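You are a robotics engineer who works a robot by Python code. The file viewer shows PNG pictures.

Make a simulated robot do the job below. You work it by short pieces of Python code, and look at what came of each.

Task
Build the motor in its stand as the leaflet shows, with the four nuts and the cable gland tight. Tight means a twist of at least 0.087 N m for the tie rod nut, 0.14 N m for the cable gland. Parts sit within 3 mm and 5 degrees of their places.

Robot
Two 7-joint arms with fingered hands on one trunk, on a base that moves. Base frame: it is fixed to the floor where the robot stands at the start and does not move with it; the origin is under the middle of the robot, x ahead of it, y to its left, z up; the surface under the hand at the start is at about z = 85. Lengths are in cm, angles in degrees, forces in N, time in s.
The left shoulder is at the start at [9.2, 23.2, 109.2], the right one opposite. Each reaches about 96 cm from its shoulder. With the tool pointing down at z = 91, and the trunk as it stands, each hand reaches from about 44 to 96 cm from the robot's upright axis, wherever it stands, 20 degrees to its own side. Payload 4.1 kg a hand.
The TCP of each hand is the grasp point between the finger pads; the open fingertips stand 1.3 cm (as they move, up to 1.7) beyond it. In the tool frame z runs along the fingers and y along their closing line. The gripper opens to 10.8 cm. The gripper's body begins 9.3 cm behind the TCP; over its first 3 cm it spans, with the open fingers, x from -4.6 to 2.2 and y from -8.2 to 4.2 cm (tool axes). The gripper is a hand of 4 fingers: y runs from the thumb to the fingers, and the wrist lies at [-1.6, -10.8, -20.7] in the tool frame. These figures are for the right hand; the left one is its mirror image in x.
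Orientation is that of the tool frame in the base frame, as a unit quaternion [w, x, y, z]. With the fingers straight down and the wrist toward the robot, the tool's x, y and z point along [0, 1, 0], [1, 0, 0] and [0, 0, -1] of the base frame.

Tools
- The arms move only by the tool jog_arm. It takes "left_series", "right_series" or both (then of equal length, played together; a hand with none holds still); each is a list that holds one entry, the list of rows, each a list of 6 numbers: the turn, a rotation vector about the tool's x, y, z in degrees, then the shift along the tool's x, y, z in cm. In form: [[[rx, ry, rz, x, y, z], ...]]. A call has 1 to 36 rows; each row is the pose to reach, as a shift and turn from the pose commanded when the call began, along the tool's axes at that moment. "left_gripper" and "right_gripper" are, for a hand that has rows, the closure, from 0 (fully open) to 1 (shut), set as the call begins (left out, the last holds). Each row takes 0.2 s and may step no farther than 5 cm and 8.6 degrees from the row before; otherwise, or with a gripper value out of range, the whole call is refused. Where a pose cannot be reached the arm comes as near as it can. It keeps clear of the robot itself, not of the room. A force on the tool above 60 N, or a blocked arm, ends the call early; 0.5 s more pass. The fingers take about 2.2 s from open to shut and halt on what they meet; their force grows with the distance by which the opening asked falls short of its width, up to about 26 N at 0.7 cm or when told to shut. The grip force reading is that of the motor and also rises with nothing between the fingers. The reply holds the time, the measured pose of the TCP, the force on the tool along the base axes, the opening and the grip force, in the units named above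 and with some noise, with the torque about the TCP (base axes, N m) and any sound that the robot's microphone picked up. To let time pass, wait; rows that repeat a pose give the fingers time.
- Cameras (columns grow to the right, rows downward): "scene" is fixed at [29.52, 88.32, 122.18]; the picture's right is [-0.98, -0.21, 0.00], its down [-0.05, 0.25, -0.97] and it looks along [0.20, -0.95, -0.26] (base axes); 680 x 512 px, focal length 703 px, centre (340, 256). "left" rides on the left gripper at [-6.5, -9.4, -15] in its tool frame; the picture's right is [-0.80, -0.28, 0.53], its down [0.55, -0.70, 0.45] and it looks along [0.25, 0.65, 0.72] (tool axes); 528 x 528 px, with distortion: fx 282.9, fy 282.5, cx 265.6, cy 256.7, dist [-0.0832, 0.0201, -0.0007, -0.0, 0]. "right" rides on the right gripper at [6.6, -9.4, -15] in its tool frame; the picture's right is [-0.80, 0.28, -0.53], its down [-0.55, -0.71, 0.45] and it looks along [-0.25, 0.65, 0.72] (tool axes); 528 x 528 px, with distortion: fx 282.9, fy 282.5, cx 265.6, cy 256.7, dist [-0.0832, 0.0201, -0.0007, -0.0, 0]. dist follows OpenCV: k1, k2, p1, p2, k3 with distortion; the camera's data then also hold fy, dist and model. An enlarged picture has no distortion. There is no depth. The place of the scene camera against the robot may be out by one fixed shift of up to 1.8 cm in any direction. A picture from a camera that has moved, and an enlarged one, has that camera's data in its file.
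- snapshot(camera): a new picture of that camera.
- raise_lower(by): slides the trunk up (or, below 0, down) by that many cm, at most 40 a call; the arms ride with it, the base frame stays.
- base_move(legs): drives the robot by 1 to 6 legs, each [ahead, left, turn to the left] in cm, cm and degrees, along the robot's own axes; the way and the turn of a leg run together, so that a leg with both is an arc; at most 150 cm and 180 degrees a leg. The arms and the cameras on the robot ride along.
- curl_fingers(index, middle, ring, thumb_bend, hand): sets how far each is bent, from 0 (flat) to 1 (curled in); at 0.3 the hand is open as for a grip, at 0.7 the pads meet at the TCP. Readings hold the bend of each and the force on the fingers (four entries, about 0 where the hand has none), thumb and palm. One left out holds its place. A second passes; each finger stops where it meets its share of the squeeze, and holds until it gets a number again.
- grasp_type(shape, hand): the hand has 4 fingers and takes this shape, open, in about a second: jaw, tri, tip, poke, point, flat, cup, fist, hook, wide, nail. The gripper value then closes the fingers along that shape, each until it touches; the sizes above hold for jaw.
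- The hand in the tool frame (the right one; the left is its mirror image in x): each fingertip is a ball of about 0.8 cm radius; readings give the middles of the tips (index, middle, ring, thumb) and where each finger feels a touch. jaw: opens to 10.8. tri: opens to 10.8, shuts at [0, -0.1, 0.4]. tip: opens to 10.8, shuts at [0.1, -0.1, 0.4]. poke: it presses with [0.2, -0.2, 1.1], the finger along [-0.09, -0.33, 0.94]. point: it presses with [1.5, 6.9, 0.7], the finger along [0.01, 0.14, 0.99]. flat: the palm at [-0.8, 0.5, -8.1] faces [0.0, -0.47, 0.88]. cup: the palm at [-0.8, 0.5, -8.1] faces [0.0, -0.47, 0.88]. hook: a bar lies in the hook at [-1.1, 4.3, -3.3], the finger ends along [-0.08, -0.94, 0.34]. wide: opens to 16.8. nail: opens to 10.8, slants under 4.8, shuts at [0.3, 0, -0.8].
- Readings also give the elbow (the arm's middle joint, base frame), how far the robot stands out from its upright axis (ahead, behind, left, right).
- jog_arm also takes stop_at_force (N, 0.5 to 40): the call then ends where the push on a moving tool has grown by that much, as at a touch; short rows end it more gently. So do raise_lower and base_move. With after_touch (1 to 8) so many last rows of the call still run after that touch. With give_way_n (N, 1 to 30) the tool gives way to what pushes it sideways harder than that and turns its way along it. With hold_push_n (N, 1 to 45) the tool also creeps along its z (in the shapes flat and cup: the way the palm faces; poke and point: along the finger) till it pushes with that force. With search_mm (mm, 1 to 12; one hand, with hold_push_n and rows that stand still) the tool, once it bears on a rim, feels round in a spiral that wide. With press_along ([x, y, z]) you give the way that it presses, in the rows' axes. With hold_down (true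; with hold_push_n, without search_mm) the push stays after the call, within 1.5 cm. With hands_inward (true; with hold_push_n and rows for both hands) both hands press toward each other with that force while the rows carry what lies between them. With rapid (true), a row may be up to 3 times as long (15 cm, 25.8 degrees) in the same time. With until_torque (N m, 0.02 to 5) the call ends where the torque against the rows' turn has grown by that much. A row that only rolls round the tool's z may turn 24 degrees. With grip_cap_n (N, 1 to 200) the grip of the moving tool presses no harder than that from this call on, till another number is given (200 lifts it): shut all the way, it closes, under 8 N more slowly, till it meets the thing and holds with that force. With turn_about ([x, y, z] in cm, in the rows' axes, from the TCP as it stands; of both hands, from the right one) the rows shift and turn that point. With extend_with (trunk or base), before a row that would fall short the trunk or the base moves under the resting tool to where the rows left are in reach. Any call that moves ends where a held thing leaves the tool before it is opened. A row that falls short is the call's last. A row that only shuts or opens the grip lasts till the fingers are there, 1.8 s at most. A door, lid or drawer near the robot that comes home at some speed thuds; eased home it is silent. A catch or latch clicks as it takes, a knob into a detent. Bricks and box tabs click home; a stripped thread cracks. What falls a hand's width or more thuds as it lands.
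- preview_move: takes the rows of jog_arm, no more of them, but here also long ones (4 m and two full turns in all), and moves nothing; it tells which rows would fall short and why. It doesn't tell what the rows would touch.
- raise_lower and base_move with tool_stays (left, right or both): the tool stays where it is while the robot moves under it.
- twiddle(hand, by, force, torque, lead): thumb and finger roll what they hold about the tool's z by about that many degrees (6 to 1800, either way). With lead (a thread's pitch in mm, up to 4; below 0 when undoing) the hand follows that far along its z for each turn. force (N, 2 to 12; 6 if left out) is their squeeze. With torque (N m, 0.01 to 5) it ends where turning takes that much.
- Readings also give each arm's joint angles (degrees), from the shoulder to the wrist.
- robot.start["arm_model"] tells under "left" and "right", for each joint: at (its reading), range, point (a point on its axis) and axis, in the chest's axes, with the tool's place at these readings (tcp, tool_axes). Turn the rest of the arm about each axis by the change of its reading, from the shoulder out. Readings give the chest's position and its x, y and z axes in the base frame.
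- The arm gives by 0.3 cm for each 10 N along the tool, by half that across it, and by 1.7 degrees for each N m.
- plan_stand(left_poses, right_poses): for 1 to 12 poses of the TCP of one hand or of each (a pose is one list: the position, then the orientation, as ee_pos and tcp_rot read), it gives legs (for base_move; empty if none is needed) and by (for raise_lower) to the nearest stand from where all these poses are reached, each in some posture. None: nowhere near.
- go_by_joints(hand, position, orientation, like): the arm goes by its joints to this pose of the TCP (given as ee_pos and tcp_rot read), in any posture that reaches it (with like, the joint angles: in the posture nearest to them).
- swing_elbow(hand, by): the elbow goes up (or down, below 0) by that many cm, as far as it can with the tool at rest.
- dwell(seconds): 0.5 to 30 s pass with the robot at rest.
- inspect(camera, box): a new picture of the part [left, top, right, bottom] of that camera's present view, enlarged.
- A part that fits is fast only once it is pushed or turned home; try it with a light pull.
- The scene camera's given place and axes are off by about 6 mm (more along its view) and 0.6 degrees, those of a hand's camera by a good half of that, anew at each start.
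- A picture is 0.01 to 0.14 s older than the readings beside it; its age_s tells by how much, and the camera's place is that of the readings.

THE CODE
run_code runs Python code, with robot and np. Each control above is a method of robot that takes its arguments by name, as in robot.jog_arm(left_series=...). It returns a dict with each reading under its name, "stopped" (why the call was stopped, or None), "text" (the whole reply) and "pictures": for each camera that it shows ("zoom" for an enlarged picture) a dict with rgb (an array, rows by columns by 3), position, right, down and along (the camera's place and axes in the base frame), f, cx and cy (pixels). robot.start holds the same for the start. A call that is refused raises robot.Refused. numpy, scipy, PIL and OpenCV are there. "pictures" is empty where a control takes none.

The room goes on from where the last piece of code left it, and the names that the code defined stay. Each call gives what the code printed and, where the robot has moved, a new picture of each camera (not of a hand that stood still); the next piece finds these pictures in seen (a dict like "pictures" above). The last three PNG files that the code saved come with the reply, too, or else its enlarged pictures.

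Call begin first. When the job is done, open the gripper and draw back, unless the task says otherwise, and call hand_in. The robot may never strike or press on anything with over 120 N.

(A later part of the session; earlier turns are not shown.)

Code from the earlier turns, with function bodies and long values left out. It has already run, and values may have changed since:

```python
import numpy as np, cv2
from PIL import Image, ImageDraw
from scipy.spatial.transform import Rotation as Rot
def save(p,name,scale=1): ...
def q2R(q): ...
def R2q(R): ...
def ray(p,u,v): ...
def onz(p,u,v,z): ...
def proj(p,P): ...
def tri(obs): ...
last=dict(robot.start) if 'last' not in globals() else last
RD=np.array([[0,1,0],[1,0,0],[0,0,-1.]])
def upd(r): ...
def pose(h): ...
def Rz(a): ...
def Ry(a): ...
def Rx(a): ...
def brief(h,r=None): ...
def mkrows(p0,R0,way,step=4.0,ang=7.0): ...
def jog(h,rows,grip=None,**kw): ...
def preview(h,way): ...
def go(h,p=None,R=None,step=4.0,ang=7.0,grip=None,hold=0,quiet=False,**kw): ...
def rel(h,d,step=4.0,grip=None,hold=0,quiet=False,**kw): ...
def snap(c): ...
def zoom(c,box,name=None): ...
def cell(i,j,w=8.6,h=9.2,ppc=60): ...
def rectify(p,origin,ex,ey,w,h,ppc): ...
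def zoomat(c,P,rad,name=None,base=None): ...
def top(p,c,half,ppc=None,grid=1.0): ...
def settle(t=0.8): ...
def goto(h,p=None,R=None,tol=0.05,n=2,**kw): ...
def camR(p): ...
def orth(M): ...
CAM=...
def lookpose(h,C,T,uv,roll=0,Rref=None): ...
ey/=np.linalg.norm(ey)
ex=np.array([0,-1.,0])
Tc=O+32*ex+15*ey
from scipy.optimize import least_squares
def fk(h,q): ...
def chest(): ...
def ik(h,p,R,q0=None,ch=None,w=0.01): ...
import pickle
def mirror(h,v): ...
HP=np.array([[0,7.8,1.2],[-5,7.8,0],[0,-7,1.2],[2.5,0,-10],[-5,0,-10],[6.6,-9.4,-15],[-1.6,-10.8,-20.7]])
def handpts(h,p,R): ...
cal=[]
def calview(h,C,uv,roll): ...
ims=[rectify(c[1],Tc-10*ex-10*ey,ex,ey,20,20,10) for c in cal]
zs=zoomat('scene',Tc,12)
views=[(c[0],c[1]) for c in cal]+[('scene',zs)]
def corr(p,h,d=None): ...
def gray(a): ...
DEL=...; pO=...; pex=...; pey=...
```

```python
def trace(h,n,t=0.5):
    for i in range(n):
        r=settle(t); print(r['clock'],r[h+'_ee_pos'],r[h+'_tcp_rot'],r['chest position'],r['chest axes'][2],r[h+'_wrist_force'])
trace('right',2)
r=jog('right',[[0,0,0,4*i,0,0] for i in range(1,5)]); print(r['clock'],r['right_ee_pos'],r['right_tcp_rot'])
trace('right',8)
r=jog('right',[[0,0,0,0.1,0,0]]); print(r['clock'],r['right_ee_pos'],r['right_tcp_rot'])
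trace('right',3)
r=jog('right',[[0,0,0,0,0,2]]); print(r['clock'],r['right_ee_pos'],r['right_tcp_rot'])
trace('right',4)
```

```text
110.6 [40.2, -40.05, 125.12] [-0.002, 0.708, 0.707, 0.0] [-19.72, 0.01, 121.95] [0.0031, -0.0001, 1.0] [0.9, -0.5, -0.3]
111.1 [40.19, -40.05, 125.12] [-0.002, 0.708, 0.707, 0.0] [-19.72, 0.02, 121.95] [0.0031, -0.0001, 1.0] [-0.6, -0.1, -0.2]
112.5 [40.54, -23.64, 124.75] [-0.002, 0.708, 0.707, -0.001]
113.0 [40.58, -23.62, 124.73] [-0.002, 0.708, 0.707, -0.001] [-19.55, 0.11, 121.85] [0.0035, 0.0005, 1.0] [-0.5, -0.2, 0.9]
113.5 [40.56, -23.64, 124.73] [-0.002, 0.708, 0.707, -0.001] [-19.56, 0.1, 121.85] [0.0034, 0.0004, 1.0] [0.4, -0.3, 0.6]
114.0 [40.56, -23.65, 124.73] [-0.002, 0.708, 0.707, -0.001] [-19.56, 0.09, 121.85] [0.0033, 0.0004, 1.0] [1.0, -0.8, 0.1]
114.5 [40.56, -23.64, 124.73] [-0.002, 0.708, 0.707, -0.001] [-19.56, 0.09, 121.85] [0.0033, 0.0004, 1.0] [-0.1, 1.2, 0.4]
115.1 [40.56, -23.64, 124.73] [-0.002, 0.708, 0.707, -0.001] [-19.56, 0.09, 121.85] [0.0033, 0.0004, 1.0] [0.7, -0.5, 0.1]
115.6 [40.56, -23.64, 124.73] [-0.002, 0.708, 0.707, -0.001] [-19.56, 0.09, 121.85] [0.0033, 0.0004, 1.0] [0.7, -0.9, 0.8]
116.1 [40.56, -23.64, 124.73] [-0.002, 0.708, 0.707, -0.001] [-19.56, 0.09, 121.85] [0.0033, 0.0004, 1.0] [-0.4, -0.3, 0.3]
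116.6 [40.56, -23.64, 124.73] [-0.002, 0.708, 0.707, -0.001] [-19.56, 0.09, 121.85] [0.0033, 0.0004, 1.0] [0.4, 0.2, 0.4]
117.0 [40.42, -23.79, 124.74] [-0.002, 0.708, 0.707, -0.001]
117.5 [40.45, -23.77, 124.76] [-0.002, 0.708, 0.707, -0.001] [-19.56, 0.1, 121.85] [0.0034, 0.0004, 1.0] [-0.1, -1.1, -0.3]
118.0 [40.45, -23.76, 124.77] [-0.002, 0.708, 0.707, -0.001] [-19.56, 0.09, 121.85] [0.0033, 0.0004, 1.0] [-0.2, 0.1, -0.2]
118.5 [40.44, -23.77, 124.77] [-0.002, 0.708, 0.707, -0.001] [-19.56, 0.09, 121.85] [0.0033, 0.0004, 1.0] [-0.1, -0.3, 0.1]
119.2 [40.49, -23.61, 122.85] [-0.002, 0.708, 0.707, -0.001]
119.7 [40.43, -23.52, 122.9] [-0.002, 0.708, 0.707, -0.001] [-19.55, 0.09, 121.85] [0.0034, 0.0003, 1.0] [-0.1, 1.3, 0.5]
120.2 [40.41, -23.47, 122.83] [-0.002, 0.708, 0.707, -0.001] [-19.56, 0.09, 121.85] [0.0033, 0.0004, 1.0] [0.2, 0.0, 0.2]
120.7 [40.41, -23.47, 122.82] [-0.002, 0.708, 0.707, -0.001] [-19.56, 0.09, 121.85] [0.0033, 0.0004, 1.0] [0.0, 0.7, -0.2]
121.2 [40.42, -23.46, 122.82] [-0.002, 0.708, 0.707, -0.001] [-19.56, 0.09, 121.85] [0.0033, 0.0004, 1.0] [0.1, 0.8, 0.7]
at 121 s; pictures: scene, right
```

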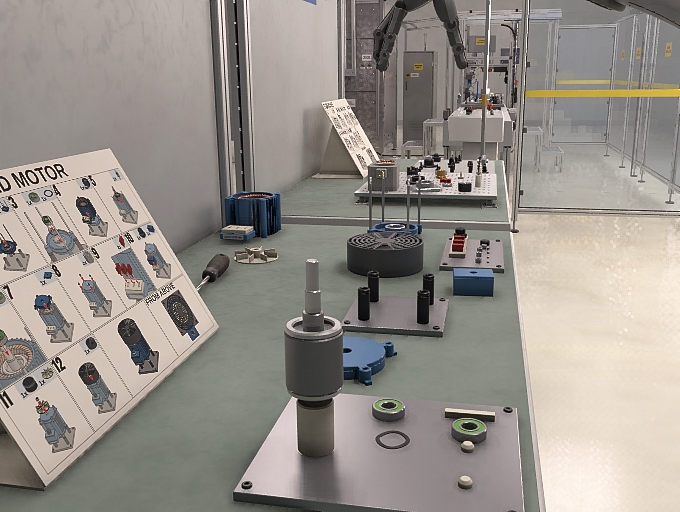

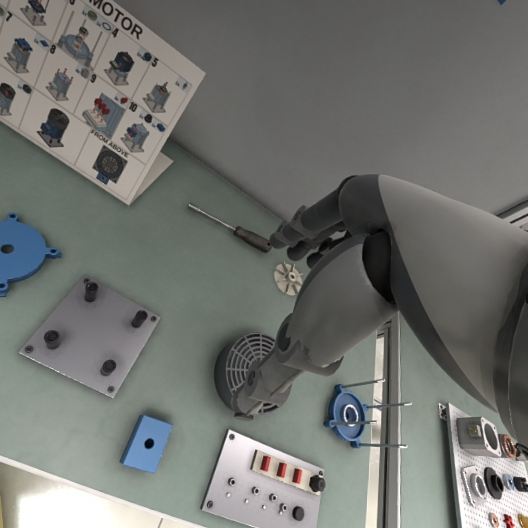

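```python
def t1(row,n=1,ramp=1):
    p0,_=pose('right')
    rows=[list(np.array(row)*i/ramp) for i in range(1,ramp+1)]+[row]*(n-1)
    r=jog('right',rows); a=pose('right')[0]-p0; settle(0.5); b=pose('right')[0]-p0
    print(row[3:],n,ramp,'want',RD@np.array(row[3:]),'got',a,b,'abs',pose('right')[0],last['right_joint angles'])
t1([0,0,0,0,0,0],1)
t1([0,0,0,0,0,0],5)
t1([0,0,0,0,0,0],15)
for i in range(4): t1([0,0,0,0.1,0,0],1)
for i in range(4): t1([0,0,0,-0.1,0,0],5)
for i in range(3): t1([0,0,0,0,0.1,0],5)
t1([0,0,0,0,0,2],5,4)
t1([0,0,0,0,0,2],5,10)
t1([0,0,0,0,0,-4],10,4)
```

```text
[0, 0, 0] 1 1 want [0. 0. 0.] got [ 0.   -0.01  0.  ] [0. 0. 0.] abs [ 40.42 -23.46 122.82] [99.2, 78.9, -72.9, 125.5, 80.5, -78.5, 71.8]
[0, 0, 0] 5 1 want [0. 0. 0.] got [0. 0. 0.] [ 0.   -0.01  0.  ] abs [ 40.42 -23.47 122.82] [99.2, 78.9, -72.9, 125.5, 80.5, -78.5, 71.8]
[0, 0, 0] 15 1 want [0. 0. 0.] got [0. 0. 0.] [0.   0.01 0.  ] abs [ 40.42 -23.46 122.82] [99.2, 78.9, -72.9, 125.5, 80.5, -78.5, 71.8]
[0.1, 0, 0] 1 1 want [0.  0.1 0. ] got [-0.17  0.1   0.25] [-0.17  0.09  0.24] abs [ 40.25 -23.37 123.06] [99.3, 79.0, -72.9, 125.5, 80.7, -78.6, 71.7]
[0.1, 0, 0] 1 1 want [0.  0.1 0. ] got [-0.17 -0.09 -0.07] [-0.13 -0.07 -0.06] abs [ 40.12 -23.44 123.  ] [99.4, 78.9, -72.8, 125.5, 80.7, -78.7, 71.9]
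[0.1, 0, 0] 1 1 want [0.  0.1 0. ] got [0.12 0.11 0.12] [0.12 0.12 0.08] abs [ 40.24 -23.32 123.08] [99.4, 79.0, -72.7, 125.6, 80.8, -78.8, 71.9]
[0.1, 0, 0] 1 1 want [0.  0.1 0. ] got [-0.06  0.09  0.07] [-0.04  0.04  0.08] abs [ 40.2  -23.28 123.16] [99.4, 78.9, -72.7, 125.6, 80.8, -78.8, 71.9]
[-0.1, 0, 0] 5 1 want [ 0.  -0.1  0. ] got [-0.07 -0.19  0.01] [-0.07 -0.19  0.01] abs [ 40.13 -23.47 123.17] [99.4, 79.0, -72.7, 125.6, 80.8, -78.8, 71.8]
[-0.1, 0, 0] 5 1 want [ 0.  -0.1  0. ] got [-0.09  0.02 -0.21] [-0.09  0.02 -0.21] abs [ 40.04 -23.45 122.96] [99.3, 79.2, -72.7, 125.8, 80.8, -78.7, 71.8]
[-0.1, 0, 0] 5 1 want [ 0.  -0.1  0. ] got [ 0.12 -0.03  0.11] [ 0.12 -0.03  0.11] abs [ 40.16 -23.48 123.07] [99.2, 79.2, -72.7, 125.7, 80.8, -78.7, 71.6]
[-0.1, 0, 0] 5 1 want [ 0.  -0.1  0. ] got [-0.03 -0.16 -0.09] [-0.03 -0.16 -0.09] abs [ 40.13 -23.64 122.98] [99.2, 79.5, -72.6, 125.8, 80.9, -78.6, 71.4]
[0, 0.1, 0] 5 1 want [0.1 0.  0. ] got [ 0.07 -0.03  0.22] [ 0.07 -0.03  0.22] abs [ 40.2  -23.67 123.2 ] [99.2, 79.4, -72.6, 125.5, 80.9, -78.6, 71.3]
[0, 0.1, 0] 5 1 want [0.1 0.  0. ] got [ 0.07  0.01 -0.06] [ 0.08  0.01 -0.06] abs [ 40.28 -23.66 123.14] [99.2, 79.2, -72.6, 125.2, 80.9, -78.7, 71.3]
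[0, 0.1, 0] 5 1 want [0.1 0.  0. ] got [ 0.24 -0.13  0.  ] [ 0.23 -0.13  0.  ] abs [ 40.51 -23.79 123.14] [99.1, 79.1, -72.6, 125.1, 80.8, -78.6, 71.1]
[0, 0, 2] 5 4 want [ 0.  0. -2.] got [-0.09 -0.01 -1.94] [-0.09  0.   -1.93] abs [ 40.42 -23.79 121.21] [97.0, 79.3, -73.2, 126.5, 78.3, -77.3, 72.4]
[0, 0, 2] 5 10 want [ 0.  0. -2.] got [ 0.17  0.14 -2.12] [ 0.17  0.15 -2.12] abs [ 40.59 -23.64 119.09] [94.8, 79.1, -73.9, 127.9, 75.6, -76.1, 74.0]
[0, 0, -4] 10 4 want [0. 0. 4.] got [-0.28 -0.2   4.13] [-0.28 -0.2   4.13] abs [ 40.31 -23.84 123.22] [99.7, 79.4, -73.0, 125.1, 81.2, -78.5, 71.0]
at 152 s; pictures: scene, right
```

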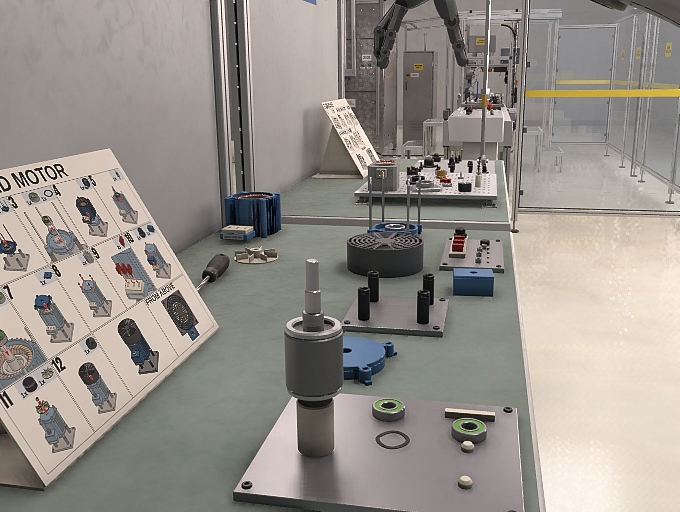

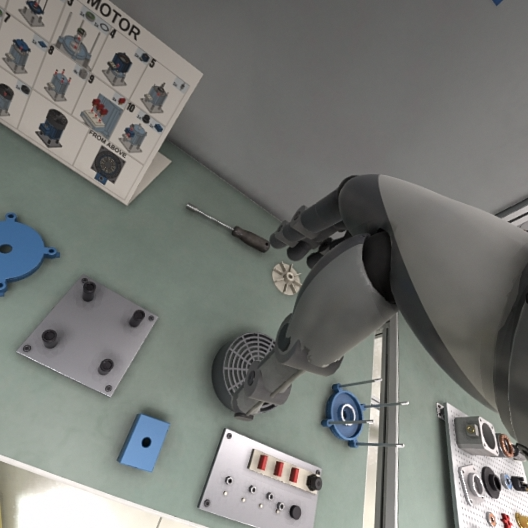

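```python
b=snap('right'); uv=proj(b,(42.5,-15.5,86)); box=[uv[0]-60,uv[1]-60,uv[0]+60,uv[1]+60]
ref=None
for i in range(8):
    if i: jog('right',[[0,0,0,0.02*(-1)**i,0,0]]); settle(0.5)
    z=zoom('right',box); g=gray(np.asarray(z['rgb']).astype(np.uint8))
    if ref is None: ref=g; z0=z; P0=onz(z,264,264,86); p0=pose('right')[0]
    sh,_=cv2.phaseCorrelate(ref,g,cv2.createHanningWindow(g.shape[::-1],cv2.CV_32F))
    pred=proj(z,P0)-264
    print(i,'tcp d',pose('right')[0]-p0,'cam d',np.array(z['position'])-z0['position'],'pred px',pred,'seen px',np.array(sh),'px/cm',round(z['f']/53))
```

```text
0 tcp d [0. 0. 0.] cam d [0. 0. 0.] pred px [-0.11  0.05] seen px [-0.  0.] px/cm 21
1 tcp d [ 0.09 -0.02  0.07] cam d [ 0.02 -0.02 -0.05] pred px [0.38 1.28] seen px [0.14 0.81] px/cm 21
2 tcp d [ 0.09 -0.02  0.07] cam d [ 0.02 -0.02 -0.05] pred px [0.35 1.42] seen px [0.11 0.9 ] px/cm 21
3 tcp d [0.12 0.   0.09] cam d [ 0.06  0.   -0.03] pred px [0.14 2.68] seen px [0.03 2.02] px/cm 21
4 tcp d [0.13 0.   0.09] cam d [ 0.06  0.   -0.03] pred px [0.11 2.66] seen px [0.01 2.03] px/cm 21
5 tcp d [ 0.32  0.04 -0.19] cam d [ 0.16 -0.02 -0.12] pred px [-2.36  4.55] seen px [-1.    5.47] px/cm 21
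6 tcp d [ 0.26  0.13 -0.12] cam d [ 0.2  -0.05 -0.16] pred px [-3.97  3.04] seen px [-0.21  4.31] px/cm 21
7 tcp d [ 0.26  0.13 -0.12] cam d [ 0.2  -0.05 -0.16] pred px [-3.94  3.07] seen px [0.08 4.07] px/cm 21
at 158 s; pictures: scene, 253_zoom.png, 256_zoom.png, 259_zoom.png
```

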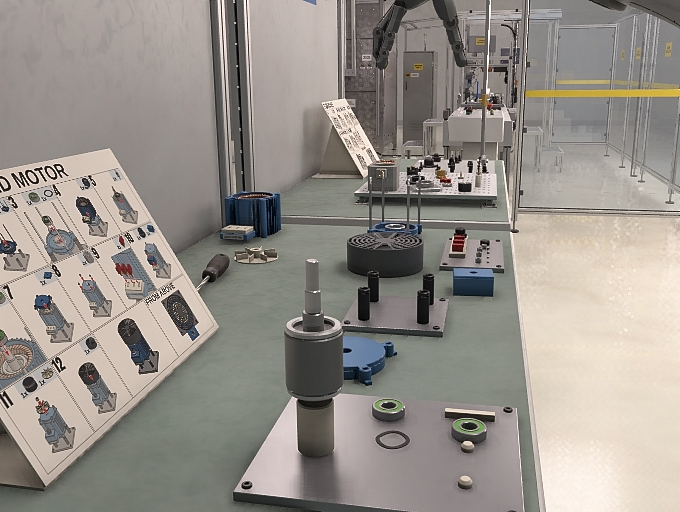

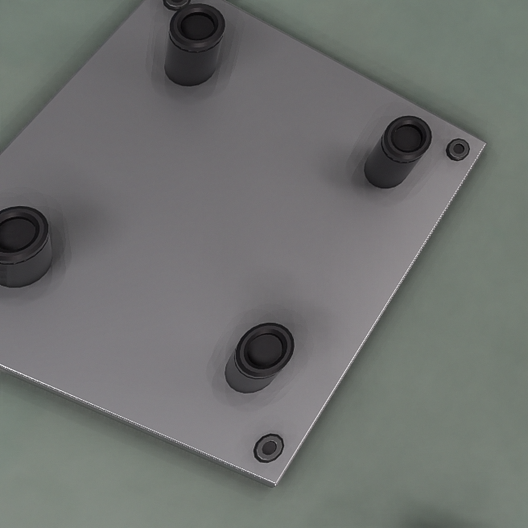

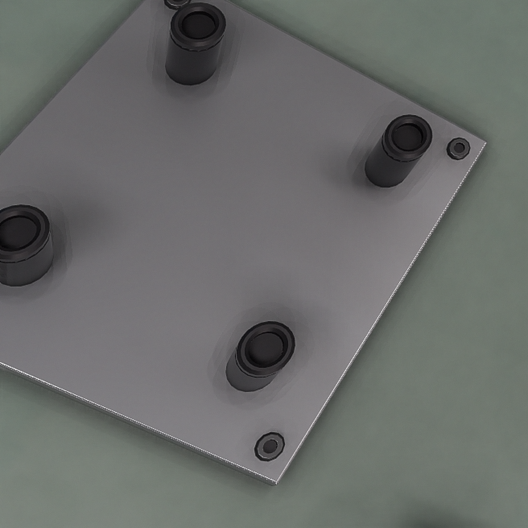

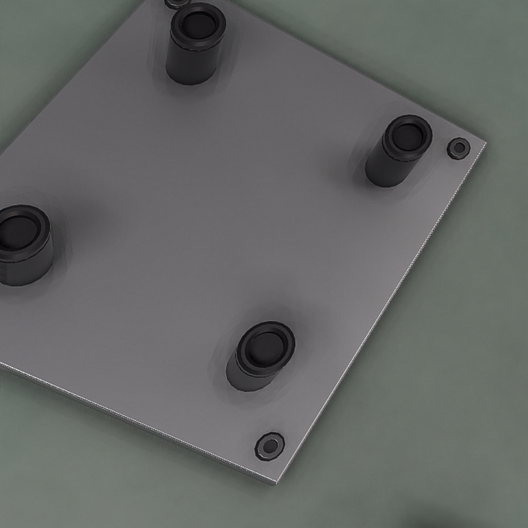

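```python
def circ3(c,r,n=(0,0,1),k=48):
    n=np.array(n,float);n/=np.linalg.norm(n); a=np.cross(n,[1,0,0] if abs(n[0])<.9 else [0,1,0]);a/=np.linalg.norm(a);b=np.cross(n,a)
    t=np.linspace(0,2*np.pi,k+1)[:,None]; return np.array(c,float)+r*(np.cos(t)*a+np.sin(t)*b)
def over(p,curves,scale=1.5,cols=None):
    im=Image.fromarray(np.asarray(p['rgb']).astype(np.uint8)); im=im.resize((int(im.width*scale),int(im.height*scale)),Image.LANCZOS); d=ImageDraw.Draw(im)
    for i,c in enumerate(curves):
        uv=(np.atleast_2d(proj(p,c))+0.5)*scale-0.5; col=cols[i] if cols else (255,255,0)
        if len(uv)==1: u,v=uv[0]; d.line([u-4,v,u+4,v],fill=col); d.line([u,v-4,u,v+4],fill=col)
        else: d.line([tuple(x) for x in uv],fill=col,width=1)
    return np.array(im)
def intool(p,h,d=None):
    q=dict(p); q['position']=CAM[h][0]; q['right'],q['down'],q['along']=CAM[h][1].T; return corr(q,h,d)
# refine nominal mount from stored views
for h in ['left','right']:
    Ts=[];Rs=[]
    for hh,z,b,l in cal:
        if hh!=h: continue
        R=q2R(l[h+'_tcp_rot']); Ts.append(R.T@(np.array(b['position'])-l[h+'_ee_pos'])); Rs.append(R.T@camR(b))
    print(h,np.mean(Ts,0),np.std(Ts,0),np.degrees([Rot.from_matrix(CAM[h][1].T@r).as_rotvec() for r in Rs]).mean(0),np.degrees([Rot.from_matrix(CAM[h][1].T@r).as_rotvec() for r in Rs]).std(0))
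    CAM[h]=(np.mean(Ts,0),orth(np.mean(Rs,0)))
for sh in ['tip','nail','tri']:
    r=upd(robot.grasp_type(shape=sh,hand='right')); print(sh,r['right_fingertips'],r['right_gripper_width'],r['right_bend'])
    for g in [0.5,0.7,0.85]:
        r=jog('right',[[0]*6],grip=g); r=settle(0.5); print('  ',g,r['right_fingertips'],r['right_gripper_width'],r['right_bend'])
    if sh=='tip':
        z=zoom('right',[200,230,360,390]); tips=np.array(r['right_fingertips'])
        ims=[]
        for d in [np.zeros(6),DEL['right']]:
            q=intool(z,'right',d); ims.append(over(q,[circ3(t,0.8,t-q['position']) for t in tips],1.3))
        save(np.hstack(ims),'a.png')
    if sh=='nail':
        save(snap('right'),'b.png'); zoomat('scene',pose('right')[0]+[0,0,3],9,'c.png')
```

```text
left [ -6.52  -9.45 -15.02] [0.06 0.09 0.08] [-0.11 -0.02  0.05] [0.09 0.07 0.12]
right [  6.61  -9.48 -15.08] [0.06 0.1  0.07] [ 0.04  0.01 -0.2 ] [0.1  0.06 0.09]
tip [[0.03, 5.66, 0.5], [-1.04, -0.45, -4.56], [-2.77, -0.75, -5.67], [-0.75, -6.11, 0.24]] 10.38 [0.32, 0.9, 0.93, 0.31]
   0.5 [[0.0, 3.37, 0.31], [-1.04, -0.37, -5.1], [-2.67, -0.85, -5.93], [-0.3, -3.44, 0.28]] 5.53 [0.5, 0.93, 0.95, 0.49]
   0.7 [[-0.02, 2.38, 0.42], [-0.91, -0.42, -5.06], [-2.72, -0.78, -6.0], [-0.19, -2.46, 0.34]] 3.3 [0.58, 0.93, 0.95, 0.58]
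   0.85 [[0.13, 1.58, 0.53], [-0.94, -0.38, -5.13], [-2.68, -0.82, -5.94], [0.01, -1.66, 0.42]] 1.46 [0.63, 0.93, 0.95, 0.65]
nail [[0.02, 5.95, 0.33], [-0.94, -0.38, -5.13], [-2.68, -0.82, -5.94], [-0.69, -5.95, 0.22]] 10.46 [0.31, 0.93, 0.95, 0.31]
   0.5 [[0.08, 3.38, -0.52], [-0.92, -0.33, -5.05], [-2.65, -0.8, -5.97], [-0.16, -3.54, -0.64]] 5.3 [0.55, 0.93, 0.95, 0.3]
   0.7 [[0.05, 2.36, -0.64], [-0.98, -0.37, -5.09], [-2.73, -0.77, -5.99], [-0.06, -2.56, -0.96]] 3.13 [0.66, 0.93, 0.95, 0.29]
   0.85 [[0.19, 1.61, -0.76], [-0.92, -0.38, -5.13], [-2.61, -0.8, -6.06], [0.15, -1.69, -0.85]] 1.61 [0.71, 0.93, 0.95, 0.29]
tri [[0.84, 5.67, 0.52], [-1.02, 5.33, 0.4], [-2.61, -0.8, -6.06], [-0.74, -5.96, 0.24]] 10.11 [0.32, 0.36, 0.95, 0.31]
   0.5 [[0.96, 3.41, 0.46], [-1.01, 3.34, 0.39], [-2.71, -0.71, -5.95], [-0.25, -3.48, 0.37]] 5.26 [0.5, 0.5, 0.95, 0.51]
   0.7 [[0.91, 2.43, 0.34], [-1.07, 2.34, 0.41], [-2.71, -0.71, -5.95], [-0.17, -2.51, 0.28]] 3.16 [0.58, 0.59, 0.95, 0.58]
   0.85 [[0.98, 1.54, 0.38], [-0.99, 1.67, 0.37], [-2.71, -0.71, -5.95], [0.09, -1.54, 0.28]] 1.58 [0.64, 0.64, 0.95, 0.64]
at 178 s; pictures: scene, right, a.png, b.png, c.png
```

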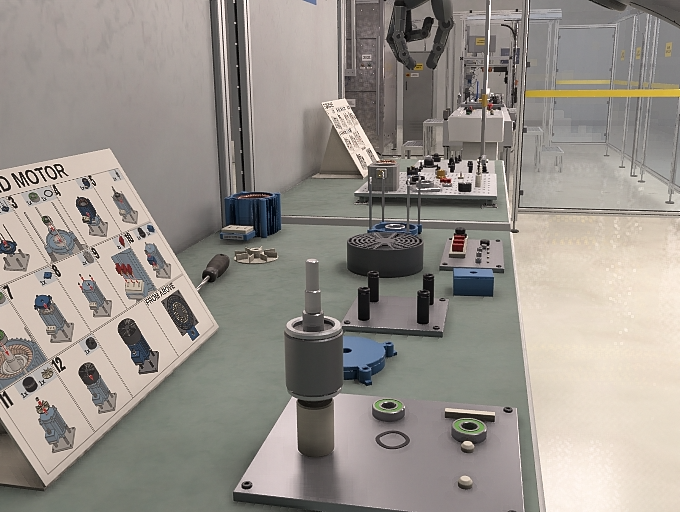

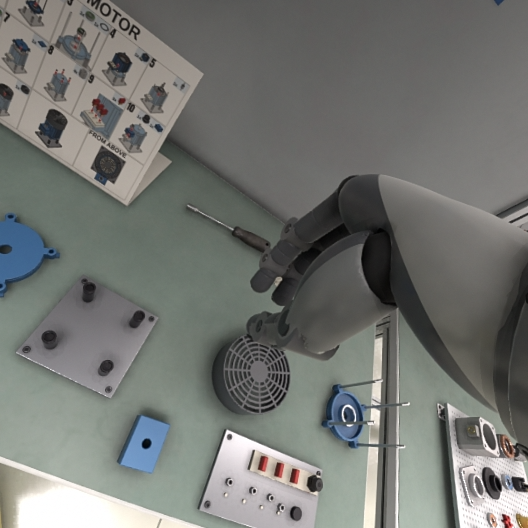

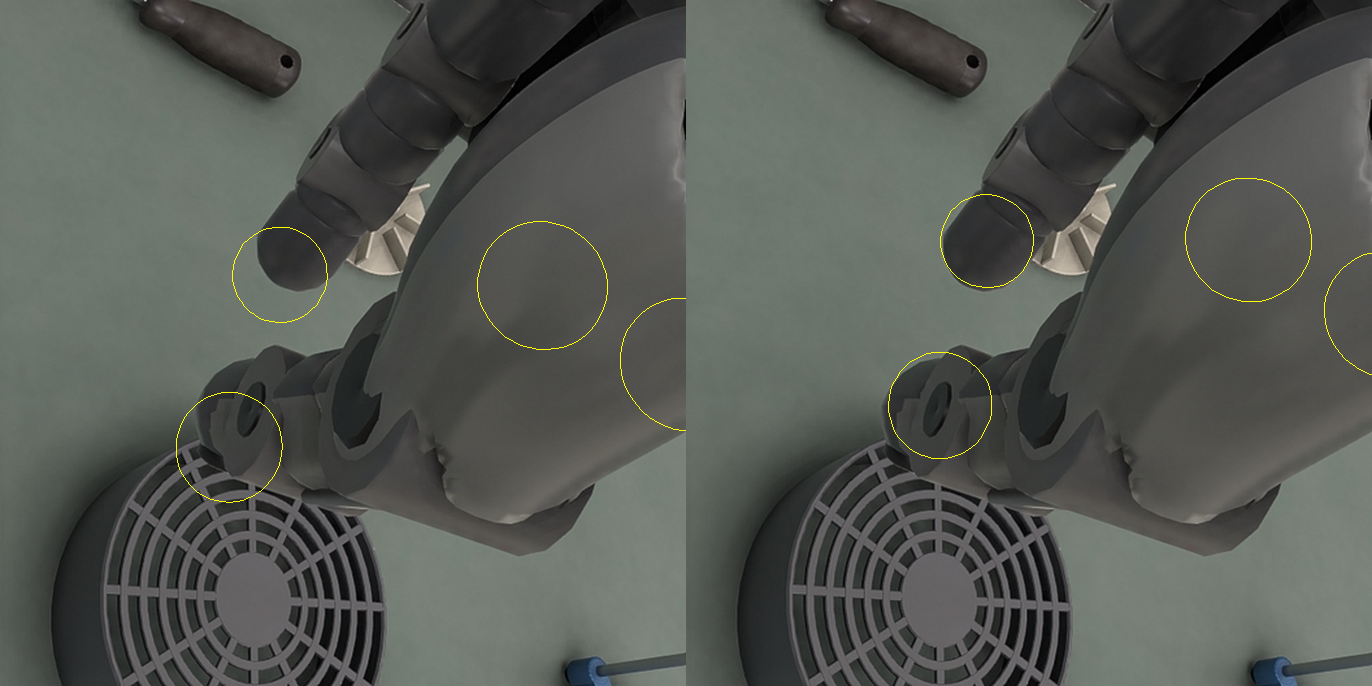

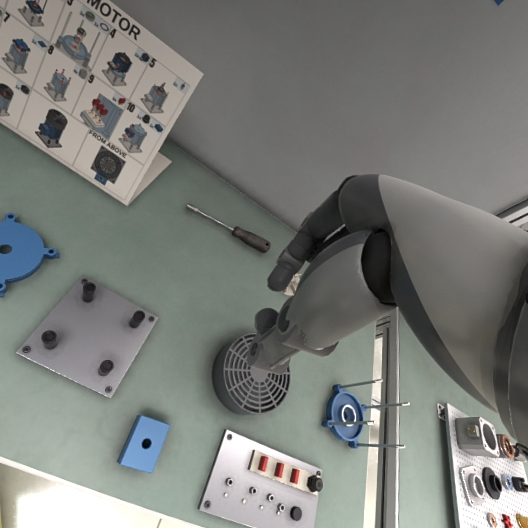

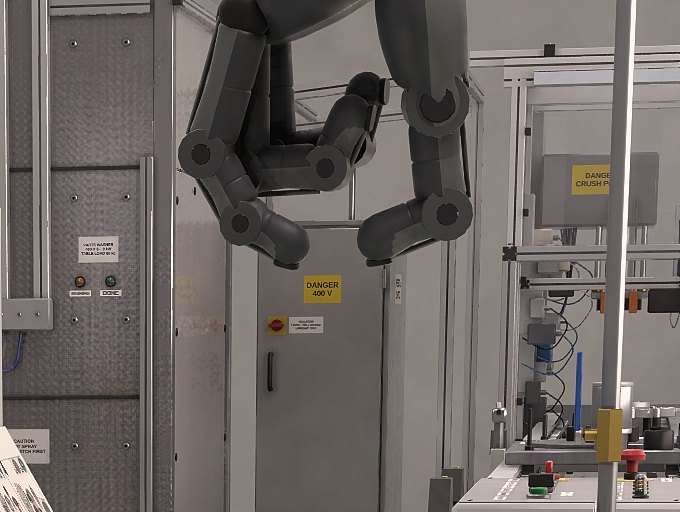

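```python
def match(T,S):
    c=cv2.matchTemplate(S,T,cv2.TM_CCOEFF_NORMED); _,mx,_,(a,b)=cv2.minMaxLoc(c)
    if min(a,b)<1 or a>c.shape[1]-2 or b>c.shape[0]-2: return np.array([a,b],float),0
    Y,X=np.mgrid[-1:2,-1:2]; A=np.c_[X.ravel()**2,Y.ravel()**2,(X*Y).ravel(),X.ravel(),Y.ravel(),np.ones(9)]
    co=np.linalg.lstsq(A,c[b-1:b+2,a-1:a+2].ravel(),rcond=None)[0]
    d=np.linalg.solve([[2*co[0],co[2]],[co[2],2*co[1]]],-co[3:5]); return np.array([a,b])+d,mx
r=go('right',(42,-27,106),RD); settle(1)
b=snap('right'); uv=proj(b,(38,-20,86)); box=[uv[0]-44,uv[1]-44,uv[0]+44,uv[1]+44]
cum=np.zeros(3)
for i,d in enumerate([(0,0,0),(0.1,0,0),(0.1,0,0),(0.1,0,0),(0,0.1,0),(0,0.1,0),(-0.1,0,0),(-0.1,0,0),(0,-0.1,0),(0,-0.05,0),(0,-0.05,0),(-0.1,0,0),(0,0,2),(0,0,-2)]):
    if i: rel('right',d,quiet=True); settle(0.6)
    cum+=d
    z=zoom('right',box); g=gray(np.asarray(z['rgb']).astype(np.uint8))
    if i==0: ref=g[164:364,164:364]; z0=z; P0=onz(z,263.5,263.5,88); p0=pose('right')[0]
    sh,mx=match(ref,g); uv2=sh+99.5
    zc=dict(z0); zc['position']=np.array(z0['position'])+cum
    print(i,'cmd',cum,'tcp',pose('right')[0]-p0,'cam',np.array(z['position'])-z0['position'],'err by cam',(onz(z,*uv2,88)-P0)[:2],'err by cmd',(onz(zc,*uv2,88)-P0)[:2],round(mx,2))
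save(z,'a.png')
```

```text
right p [ 42.12 -27.21 105.93] z [ 0.  0. -1.] y [ 1. -0.  0.] F [0.4, -0.6, 0.1] T [-0.01, 0.0, 0.03] w 1.59 gf 0.1 ff [0.0, 0.0, 0.0, 0.0, 0.1, 0.0] stop: None
0 cmd [0. 0. 0.] tcp [0. 0. 0.] cam [0. 0. 0.] err by cam [0. 0.] err by cmd [0. 0.] 1.0
1 cmd [0.1 0.  0. ] tcp [ 0.13  0.22 -0.22] cam [0.02 0.06 0.03] err by cam [ 0.04 -0.08] err by cmd [ 0.1  -0.09] 1.0
2 cmd [0.2 0.  0. ] tcp [ 0.13  0.22 -0.22] cam [0.02 0.06 0.03] err by cam [ 0.04 -0.08] err by cmd [ 0.2  -0.09] 1.0
3 cmd [0.3 0.  0. ] tcp [ 0.06  0.21 -0.05] cam [-0.03  0.24  0.09] err by cam [-0.04 -0.  ] err by cmd [ 0.3  -0.18] 1.0
4 cmd [0.3 0.1 0. ] tcp [0.17 0.35 0.04] cam [-0.01  0.13 -0.1 ] err by cam [-0.   -0.22] err by cmd [ 0.3  -0.17] 0.99
5 cmd [0.3 0.2 0. ] tcp [0.09 0.37 0.08] cam [0.07 0.45 0.1 ] err by cam [0.09 0.08] err by cmd [ 0.28 -0.17] 0.99
6 cmd [0.2 0.2 0. ] tcp [ 0.18  0.45 -0.02] cam [-0.02  0.34 -0.04] err by cam [ 0.   -0.12] err by cmd [ 0.27 -0.15] 0.99
7 cmd [0.1 0.2 0. ] tcp [-0.04  0.53  0.02] cam [-0.29  0.41  0.08] err by cam [-0.16 -0.05] err by cmd [ 0.27 -0.22] 0.98
8 cmd [0.1 0.1 0. ] tcp [-0.03  0.53  0.02] cam [-0.29  0.41  0.08] err by cam [-0.17 -0.04] err by cmd [ 0.27 -0.32] 0.98
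9 cmd [0.1  0.05 0.  ] tcp [-0.04  0.31  0.06] cam [-0.26  0.36  0.13] err by cam [-0.17 -0.05] err by cmd [ 0.23 -0.32] 0.99
10 cmd [0.1 0.  0. ] tcp [-0.13  0.21  0.12] cam [-0.19  0.28  0.16] err by cam [-0.02  0.05] err by cmd [ 0.26 -0.22] 0.99
11 cmd [0. 0. 0.] tcp [-0.18  0.28 -0.05] cam [-0.28  0.09  0.08] err by cam [ 0.03 -0.14] err by cmd [ 0.27 -0.2 ] 0.99
12 cmd [0. 0. 2.] tcp [-0.13  0.28  2.06] cam [-0.16  0.17  2.09] err by cam [ 0.18 -0.07] err by cmd [ 0.29 -0.19] 0.94
13 cmd [0. 0. 0.] tcp [-0.09  0.12  0.05] cam [-0.19  0.18  0.15] err by cam [ 0.01 -0.09] err by cmd [ 0.2 -0.2] 0.99
at 197 s; pictures: scene, right, a.png
```

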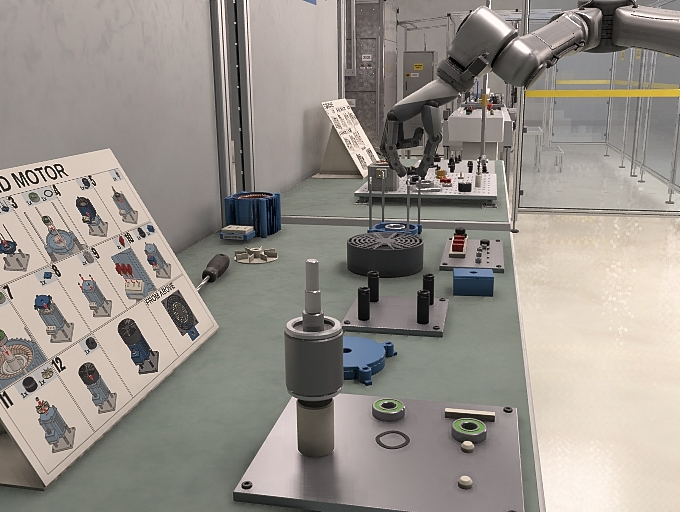

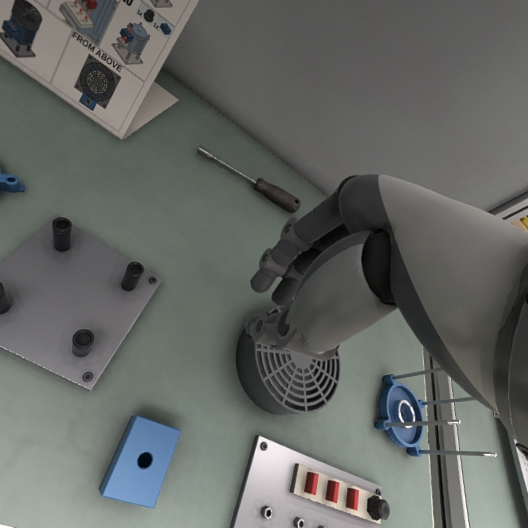

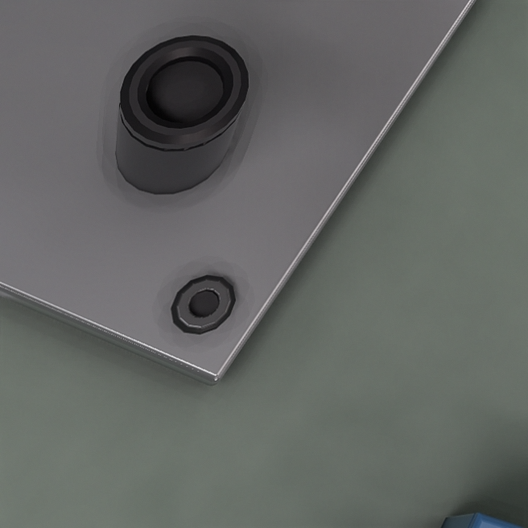

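```python
lib7=r'''
def Z(c,P,rad,base=None):
    z=corr(zoomat(c,P,rad,base=base),c); z['cam']=c; z['tcp']=pose(c) if c!='scene' else None; return z
def edges(p,C,w,pol=0):
    img=p.get('_f')
    if img is None: img=p['_f']=cv2.GaussianBlur(np.asarray(p['rgb']).astype(np.float32),(0,0),0.9)
    uv=proj(p,C); t=np.gradient(uv,axis=0); t/=np.linalg.norm(t,axis=1,keepdims=True)+1e-9; n=np.c_[t[:,1],-t[:,0]]
    if (n*(uv-uv.mean(0))).sum()<0: n=-n
    s=np.arange(-w-1,w+1.01,0.5); Q=(uv[:,None]+s[None,:,None]*n[:,None]).astype(np.float32)
    pr=np.mean([cv2.remap(img,Q[...,0]+np.float32(k*t[:,0:1]),Q[...,1]+np.float32(k*t[:,1:2]),cv2.INTER_LINEAR,borderMode=cv2.BORDER_REPLICATE) for k in (-1.5,0,1.5)],0)
    d=pr[:,4:]-pr[:,:-4]; g=np.linalg.norm(d,axis=2) if pol==0 else np.maximum(0,pol*d.sum(2))/1.73
    ss=s[2:-2]; gw=g*np.exp(-0.5*(ss/(1.2*w))**2); j=gw.argmax(1); jj=np.clip(j,1,len(ss)-2); I=np.arange(len(j))
    a,b,c=g[I,jj-1],g[I,jj],g[I,jj+1]; off=ss[jj]+0.5*np.clip(0.5*(a-c)/(a-2*b+c-1e-9),-1,1)
    H,W=img.shape[:2]; ok=(j==jj)&(b>5)&(uv[:,0]>w)&(uv[:,1]>w)&(uv[:,0]<W-w)&(uv[:,1]<H-w)
    return uv+off[:,None]*n,n,ok*np.minimum(1,b/25)
def shifted(p,d): q=dict(p); q['position']=np.array(p['position'])+d; return q
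def fit(views,model,x0,ws=(10,6,3,2),sig=0.08,prior=None,pols=None,show=None,scale=1.0):
    """model(x,view)->list of 3D curves"""
    x0=np.array(x0,float); n=len(x0); x=np.r_[x0,np.zeros(3*len(views))]; prior=np.full(n,3.) if prior is None else np.array(prior,float)
    for v in views:
        if '_f' not in v: v['_f']=cv2.GaussianBlur(np.asarray(v['rgb']).astype(np.float32),(0,0),0.9)
    for w in ws:
        E=[]
        for i,v in enumerate(views):
            vs=shifted(v,x[n+3*i:n+3*i+3]); cs=model(x[:n],v)
            e=[edges(vs,C,w,pols[k] if pols else 0) for k,C in enumerate(cs)]; E.append([np.concatenate(a) for a in zip(*e)])
        def res(y):
            out=[]
            for i,v in enumerate(views):
                uv=proj(shifted(v,y[n+3*i:n+3*i+3]),np.concatenate(model(y[:n],v))); e,nn,wt=E[i]
                r=((uv-e)*nn).sum(1); c=max(0.7,w/4); out.append(wt*np.sign(r)*c*np.sqrt(np.log1p((r/c)**2))*0.7)
            return np.concatenate(out+[y[n:]/sig,(y[:n]-x0)/prior])
        s=least_squares(res,x,max_nfev=20); x=s.x
    if show: 
        ims=[over(shifted(v,x[n+3*i:n+3*i+3]),model(x[:n],v),scale) for i,v in enumerate(views)]; montage(ims,show)
    fit.shifts=x[n:].reshape(-1,3)
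    return x[:n]
def montage(ims,name,cols=None):
    ims=[np.asarray(i['rgb'] if isinstance(i,dict) else i).astype(np.uint8) for i in ims]
    cols=cols or (len(ims) if len(ims)<=3 else 2 if len(ims)==4 else 3)
    H=max(i.shape[0] for i in ims);W=max(i.shape[1] for i in ims); rows=-(-len(ims)//cols)
    out=np.zeros((rows*H,cols*W,3),np.uint8)
    for k,i in enumerate(ims): out[k//cols*H:k//cols*H+i.shape[0],k%cols*W:k%cols*W+i.shape[1]]=i
    s=min(1,1700/out.shape[1]); save(out,name,s)
def chk(h,p,R,**k):
    q,e,m,pts=ik(h,p,R,**k); hp=handpts(h,p,R)
    print('chk',np.array(p),'q',q.round(),'e%.2f m%.0f'%(e,m),'minz %.1f'%hp[:,2].min(),'elbow',pts[3].round()); return e<0.05 and m>3
'''
open('lib7.py','w').write(lib7); exec(lib7)
SV=[]
Sc=np.array([42.5,-15.5,89])
for p,R in [((44,-25,106),RD),((40,-23,106),Rz(-35)@RD),((52,-23,108),Rz(40)@RD),((36,-20,107),Ry(-25)@RD)]:
    if chk('right',p,R):
        go('right',p,R,quiet=True); settle(1); SV.append(Z('right',Sc,11))
montage([top(v,(42.5,-15.5,91),9,35) for v in SV],'a.png')
```

```text
chk [ 44 -25 106] q [ 77.  74. -76. 124.  57. -68.  76.] e0.00 m20 minz 104.8 elbow [ 12. -54. 128.]
chk [ 40 -23 106] q [  99.   67. -100.  131.   63.  -85.  122.] e0.00 m13 minz 104.8 elbow [ 16. -48. 136.]
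chk [ 52 -23 108] q [ 78.  66. -69.  99.  89. -54.  12.] e0.00 m45 minz 106.8 elbow [ 16. -50. 127.]
chk [ 36 -20 107] q [ 120.   68. -147.  144.    2.  -67.  138.] e0.51 m0 minz 103.0 elbow [ 12. -47. 144.]
at 205 s; pictures: scene, right, a.png
```

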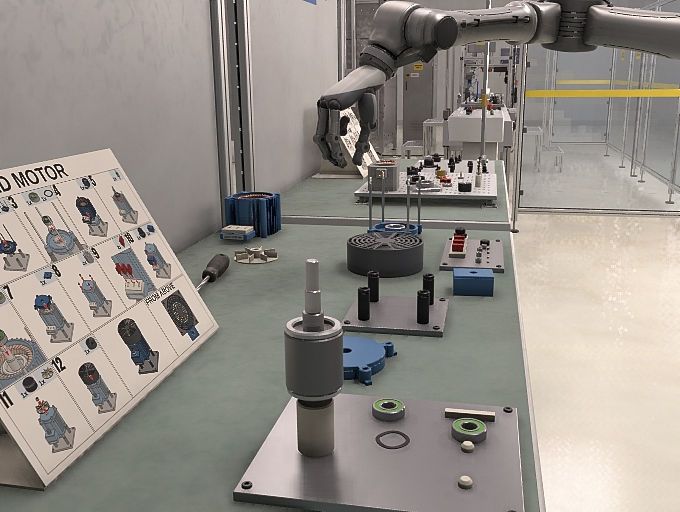

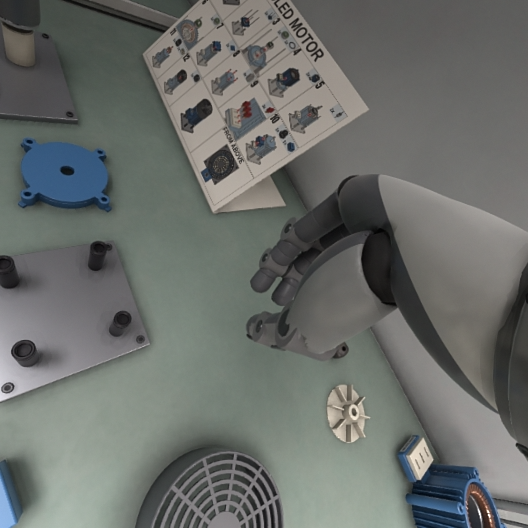

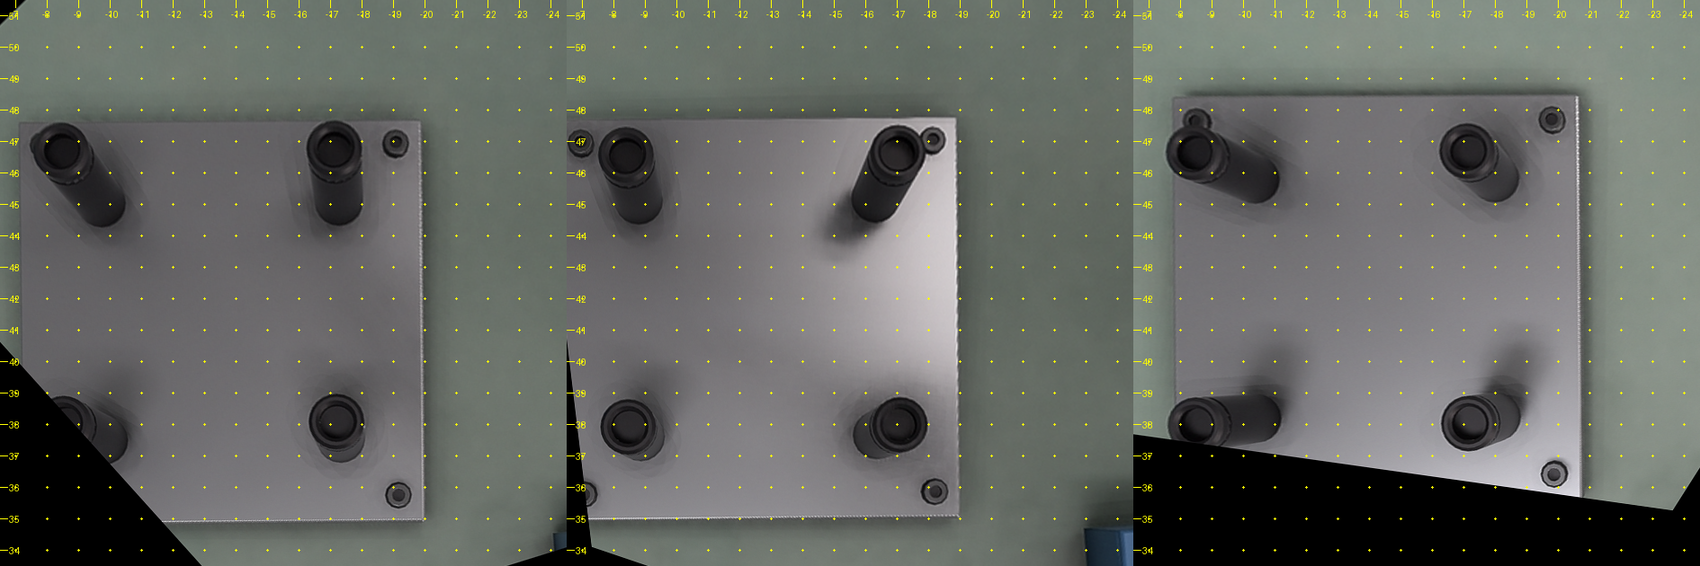

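```python
go('right',(40,-40,118),RD,quiet=True)
for p,R in [((42,0,112),RD),((36,-2,110),Rz(25)@RD)]:
    if chk('left',p,R):
        go('left',p,R,quiet=True); settle(1); SV.append(Z('left',(42.35,-12.8,89),11))
go('left',(35,30,125),RD,quiet=True)
def sq(c,r,a): return [np.array([c[0]+r*np.cos(np.radians(a+45+90*k)),c[1]+r*np.sin(np.radians(a+45+90*k)),c[2]]) for k in range(4)]
def mstand(x,v):
    out=[]
    for P in sq(x[:3],x[3],x[4]): out+= [circ3(P,x[5],k=24)]
    for P in sq([x[0],x[1],x[6]],x[7],x[4]): out+= [circ3(P,x[8],k=16)]
    return out
x=fit(SV,mstand,[42.35,-12.8,91,6.12,0,0.52,86.1,9.2,0.48],ws=(8,5,3,2),show='a.png'); print(x,fit.shifts)
zs=zoomat('scene',(42.35,-12.8,89),7); save(over(zs,mstand(x,0)),'b.png')
```

```text
chk [ 42   0 112] q [107.  44. -92. 118.  68. -75. 101.] e0.00 m26 minz 110.8 elbow [ 23.  34. 139.]
chk [ 36  -2 110] q [ 120.   35. -101.  122.   81.  -82.  135.] e0.00 m22 minz 108.8 elbow [ 22.  26. 145.]
[ 42.43 -12.73  91.26   6.1    0.39   0.75  86.3    9.14   0.5 ] [[-0.04  0.03 -0.01]
 [ 0.04 -0.    0.08]
 [ 0.07 -0.02  0.05]
 [-0.09 -0.01 -0.02]
 [ 0.02 -0.   -0.11]]
at 217 s; pictures: scene, right, left, a.png, b.png
```

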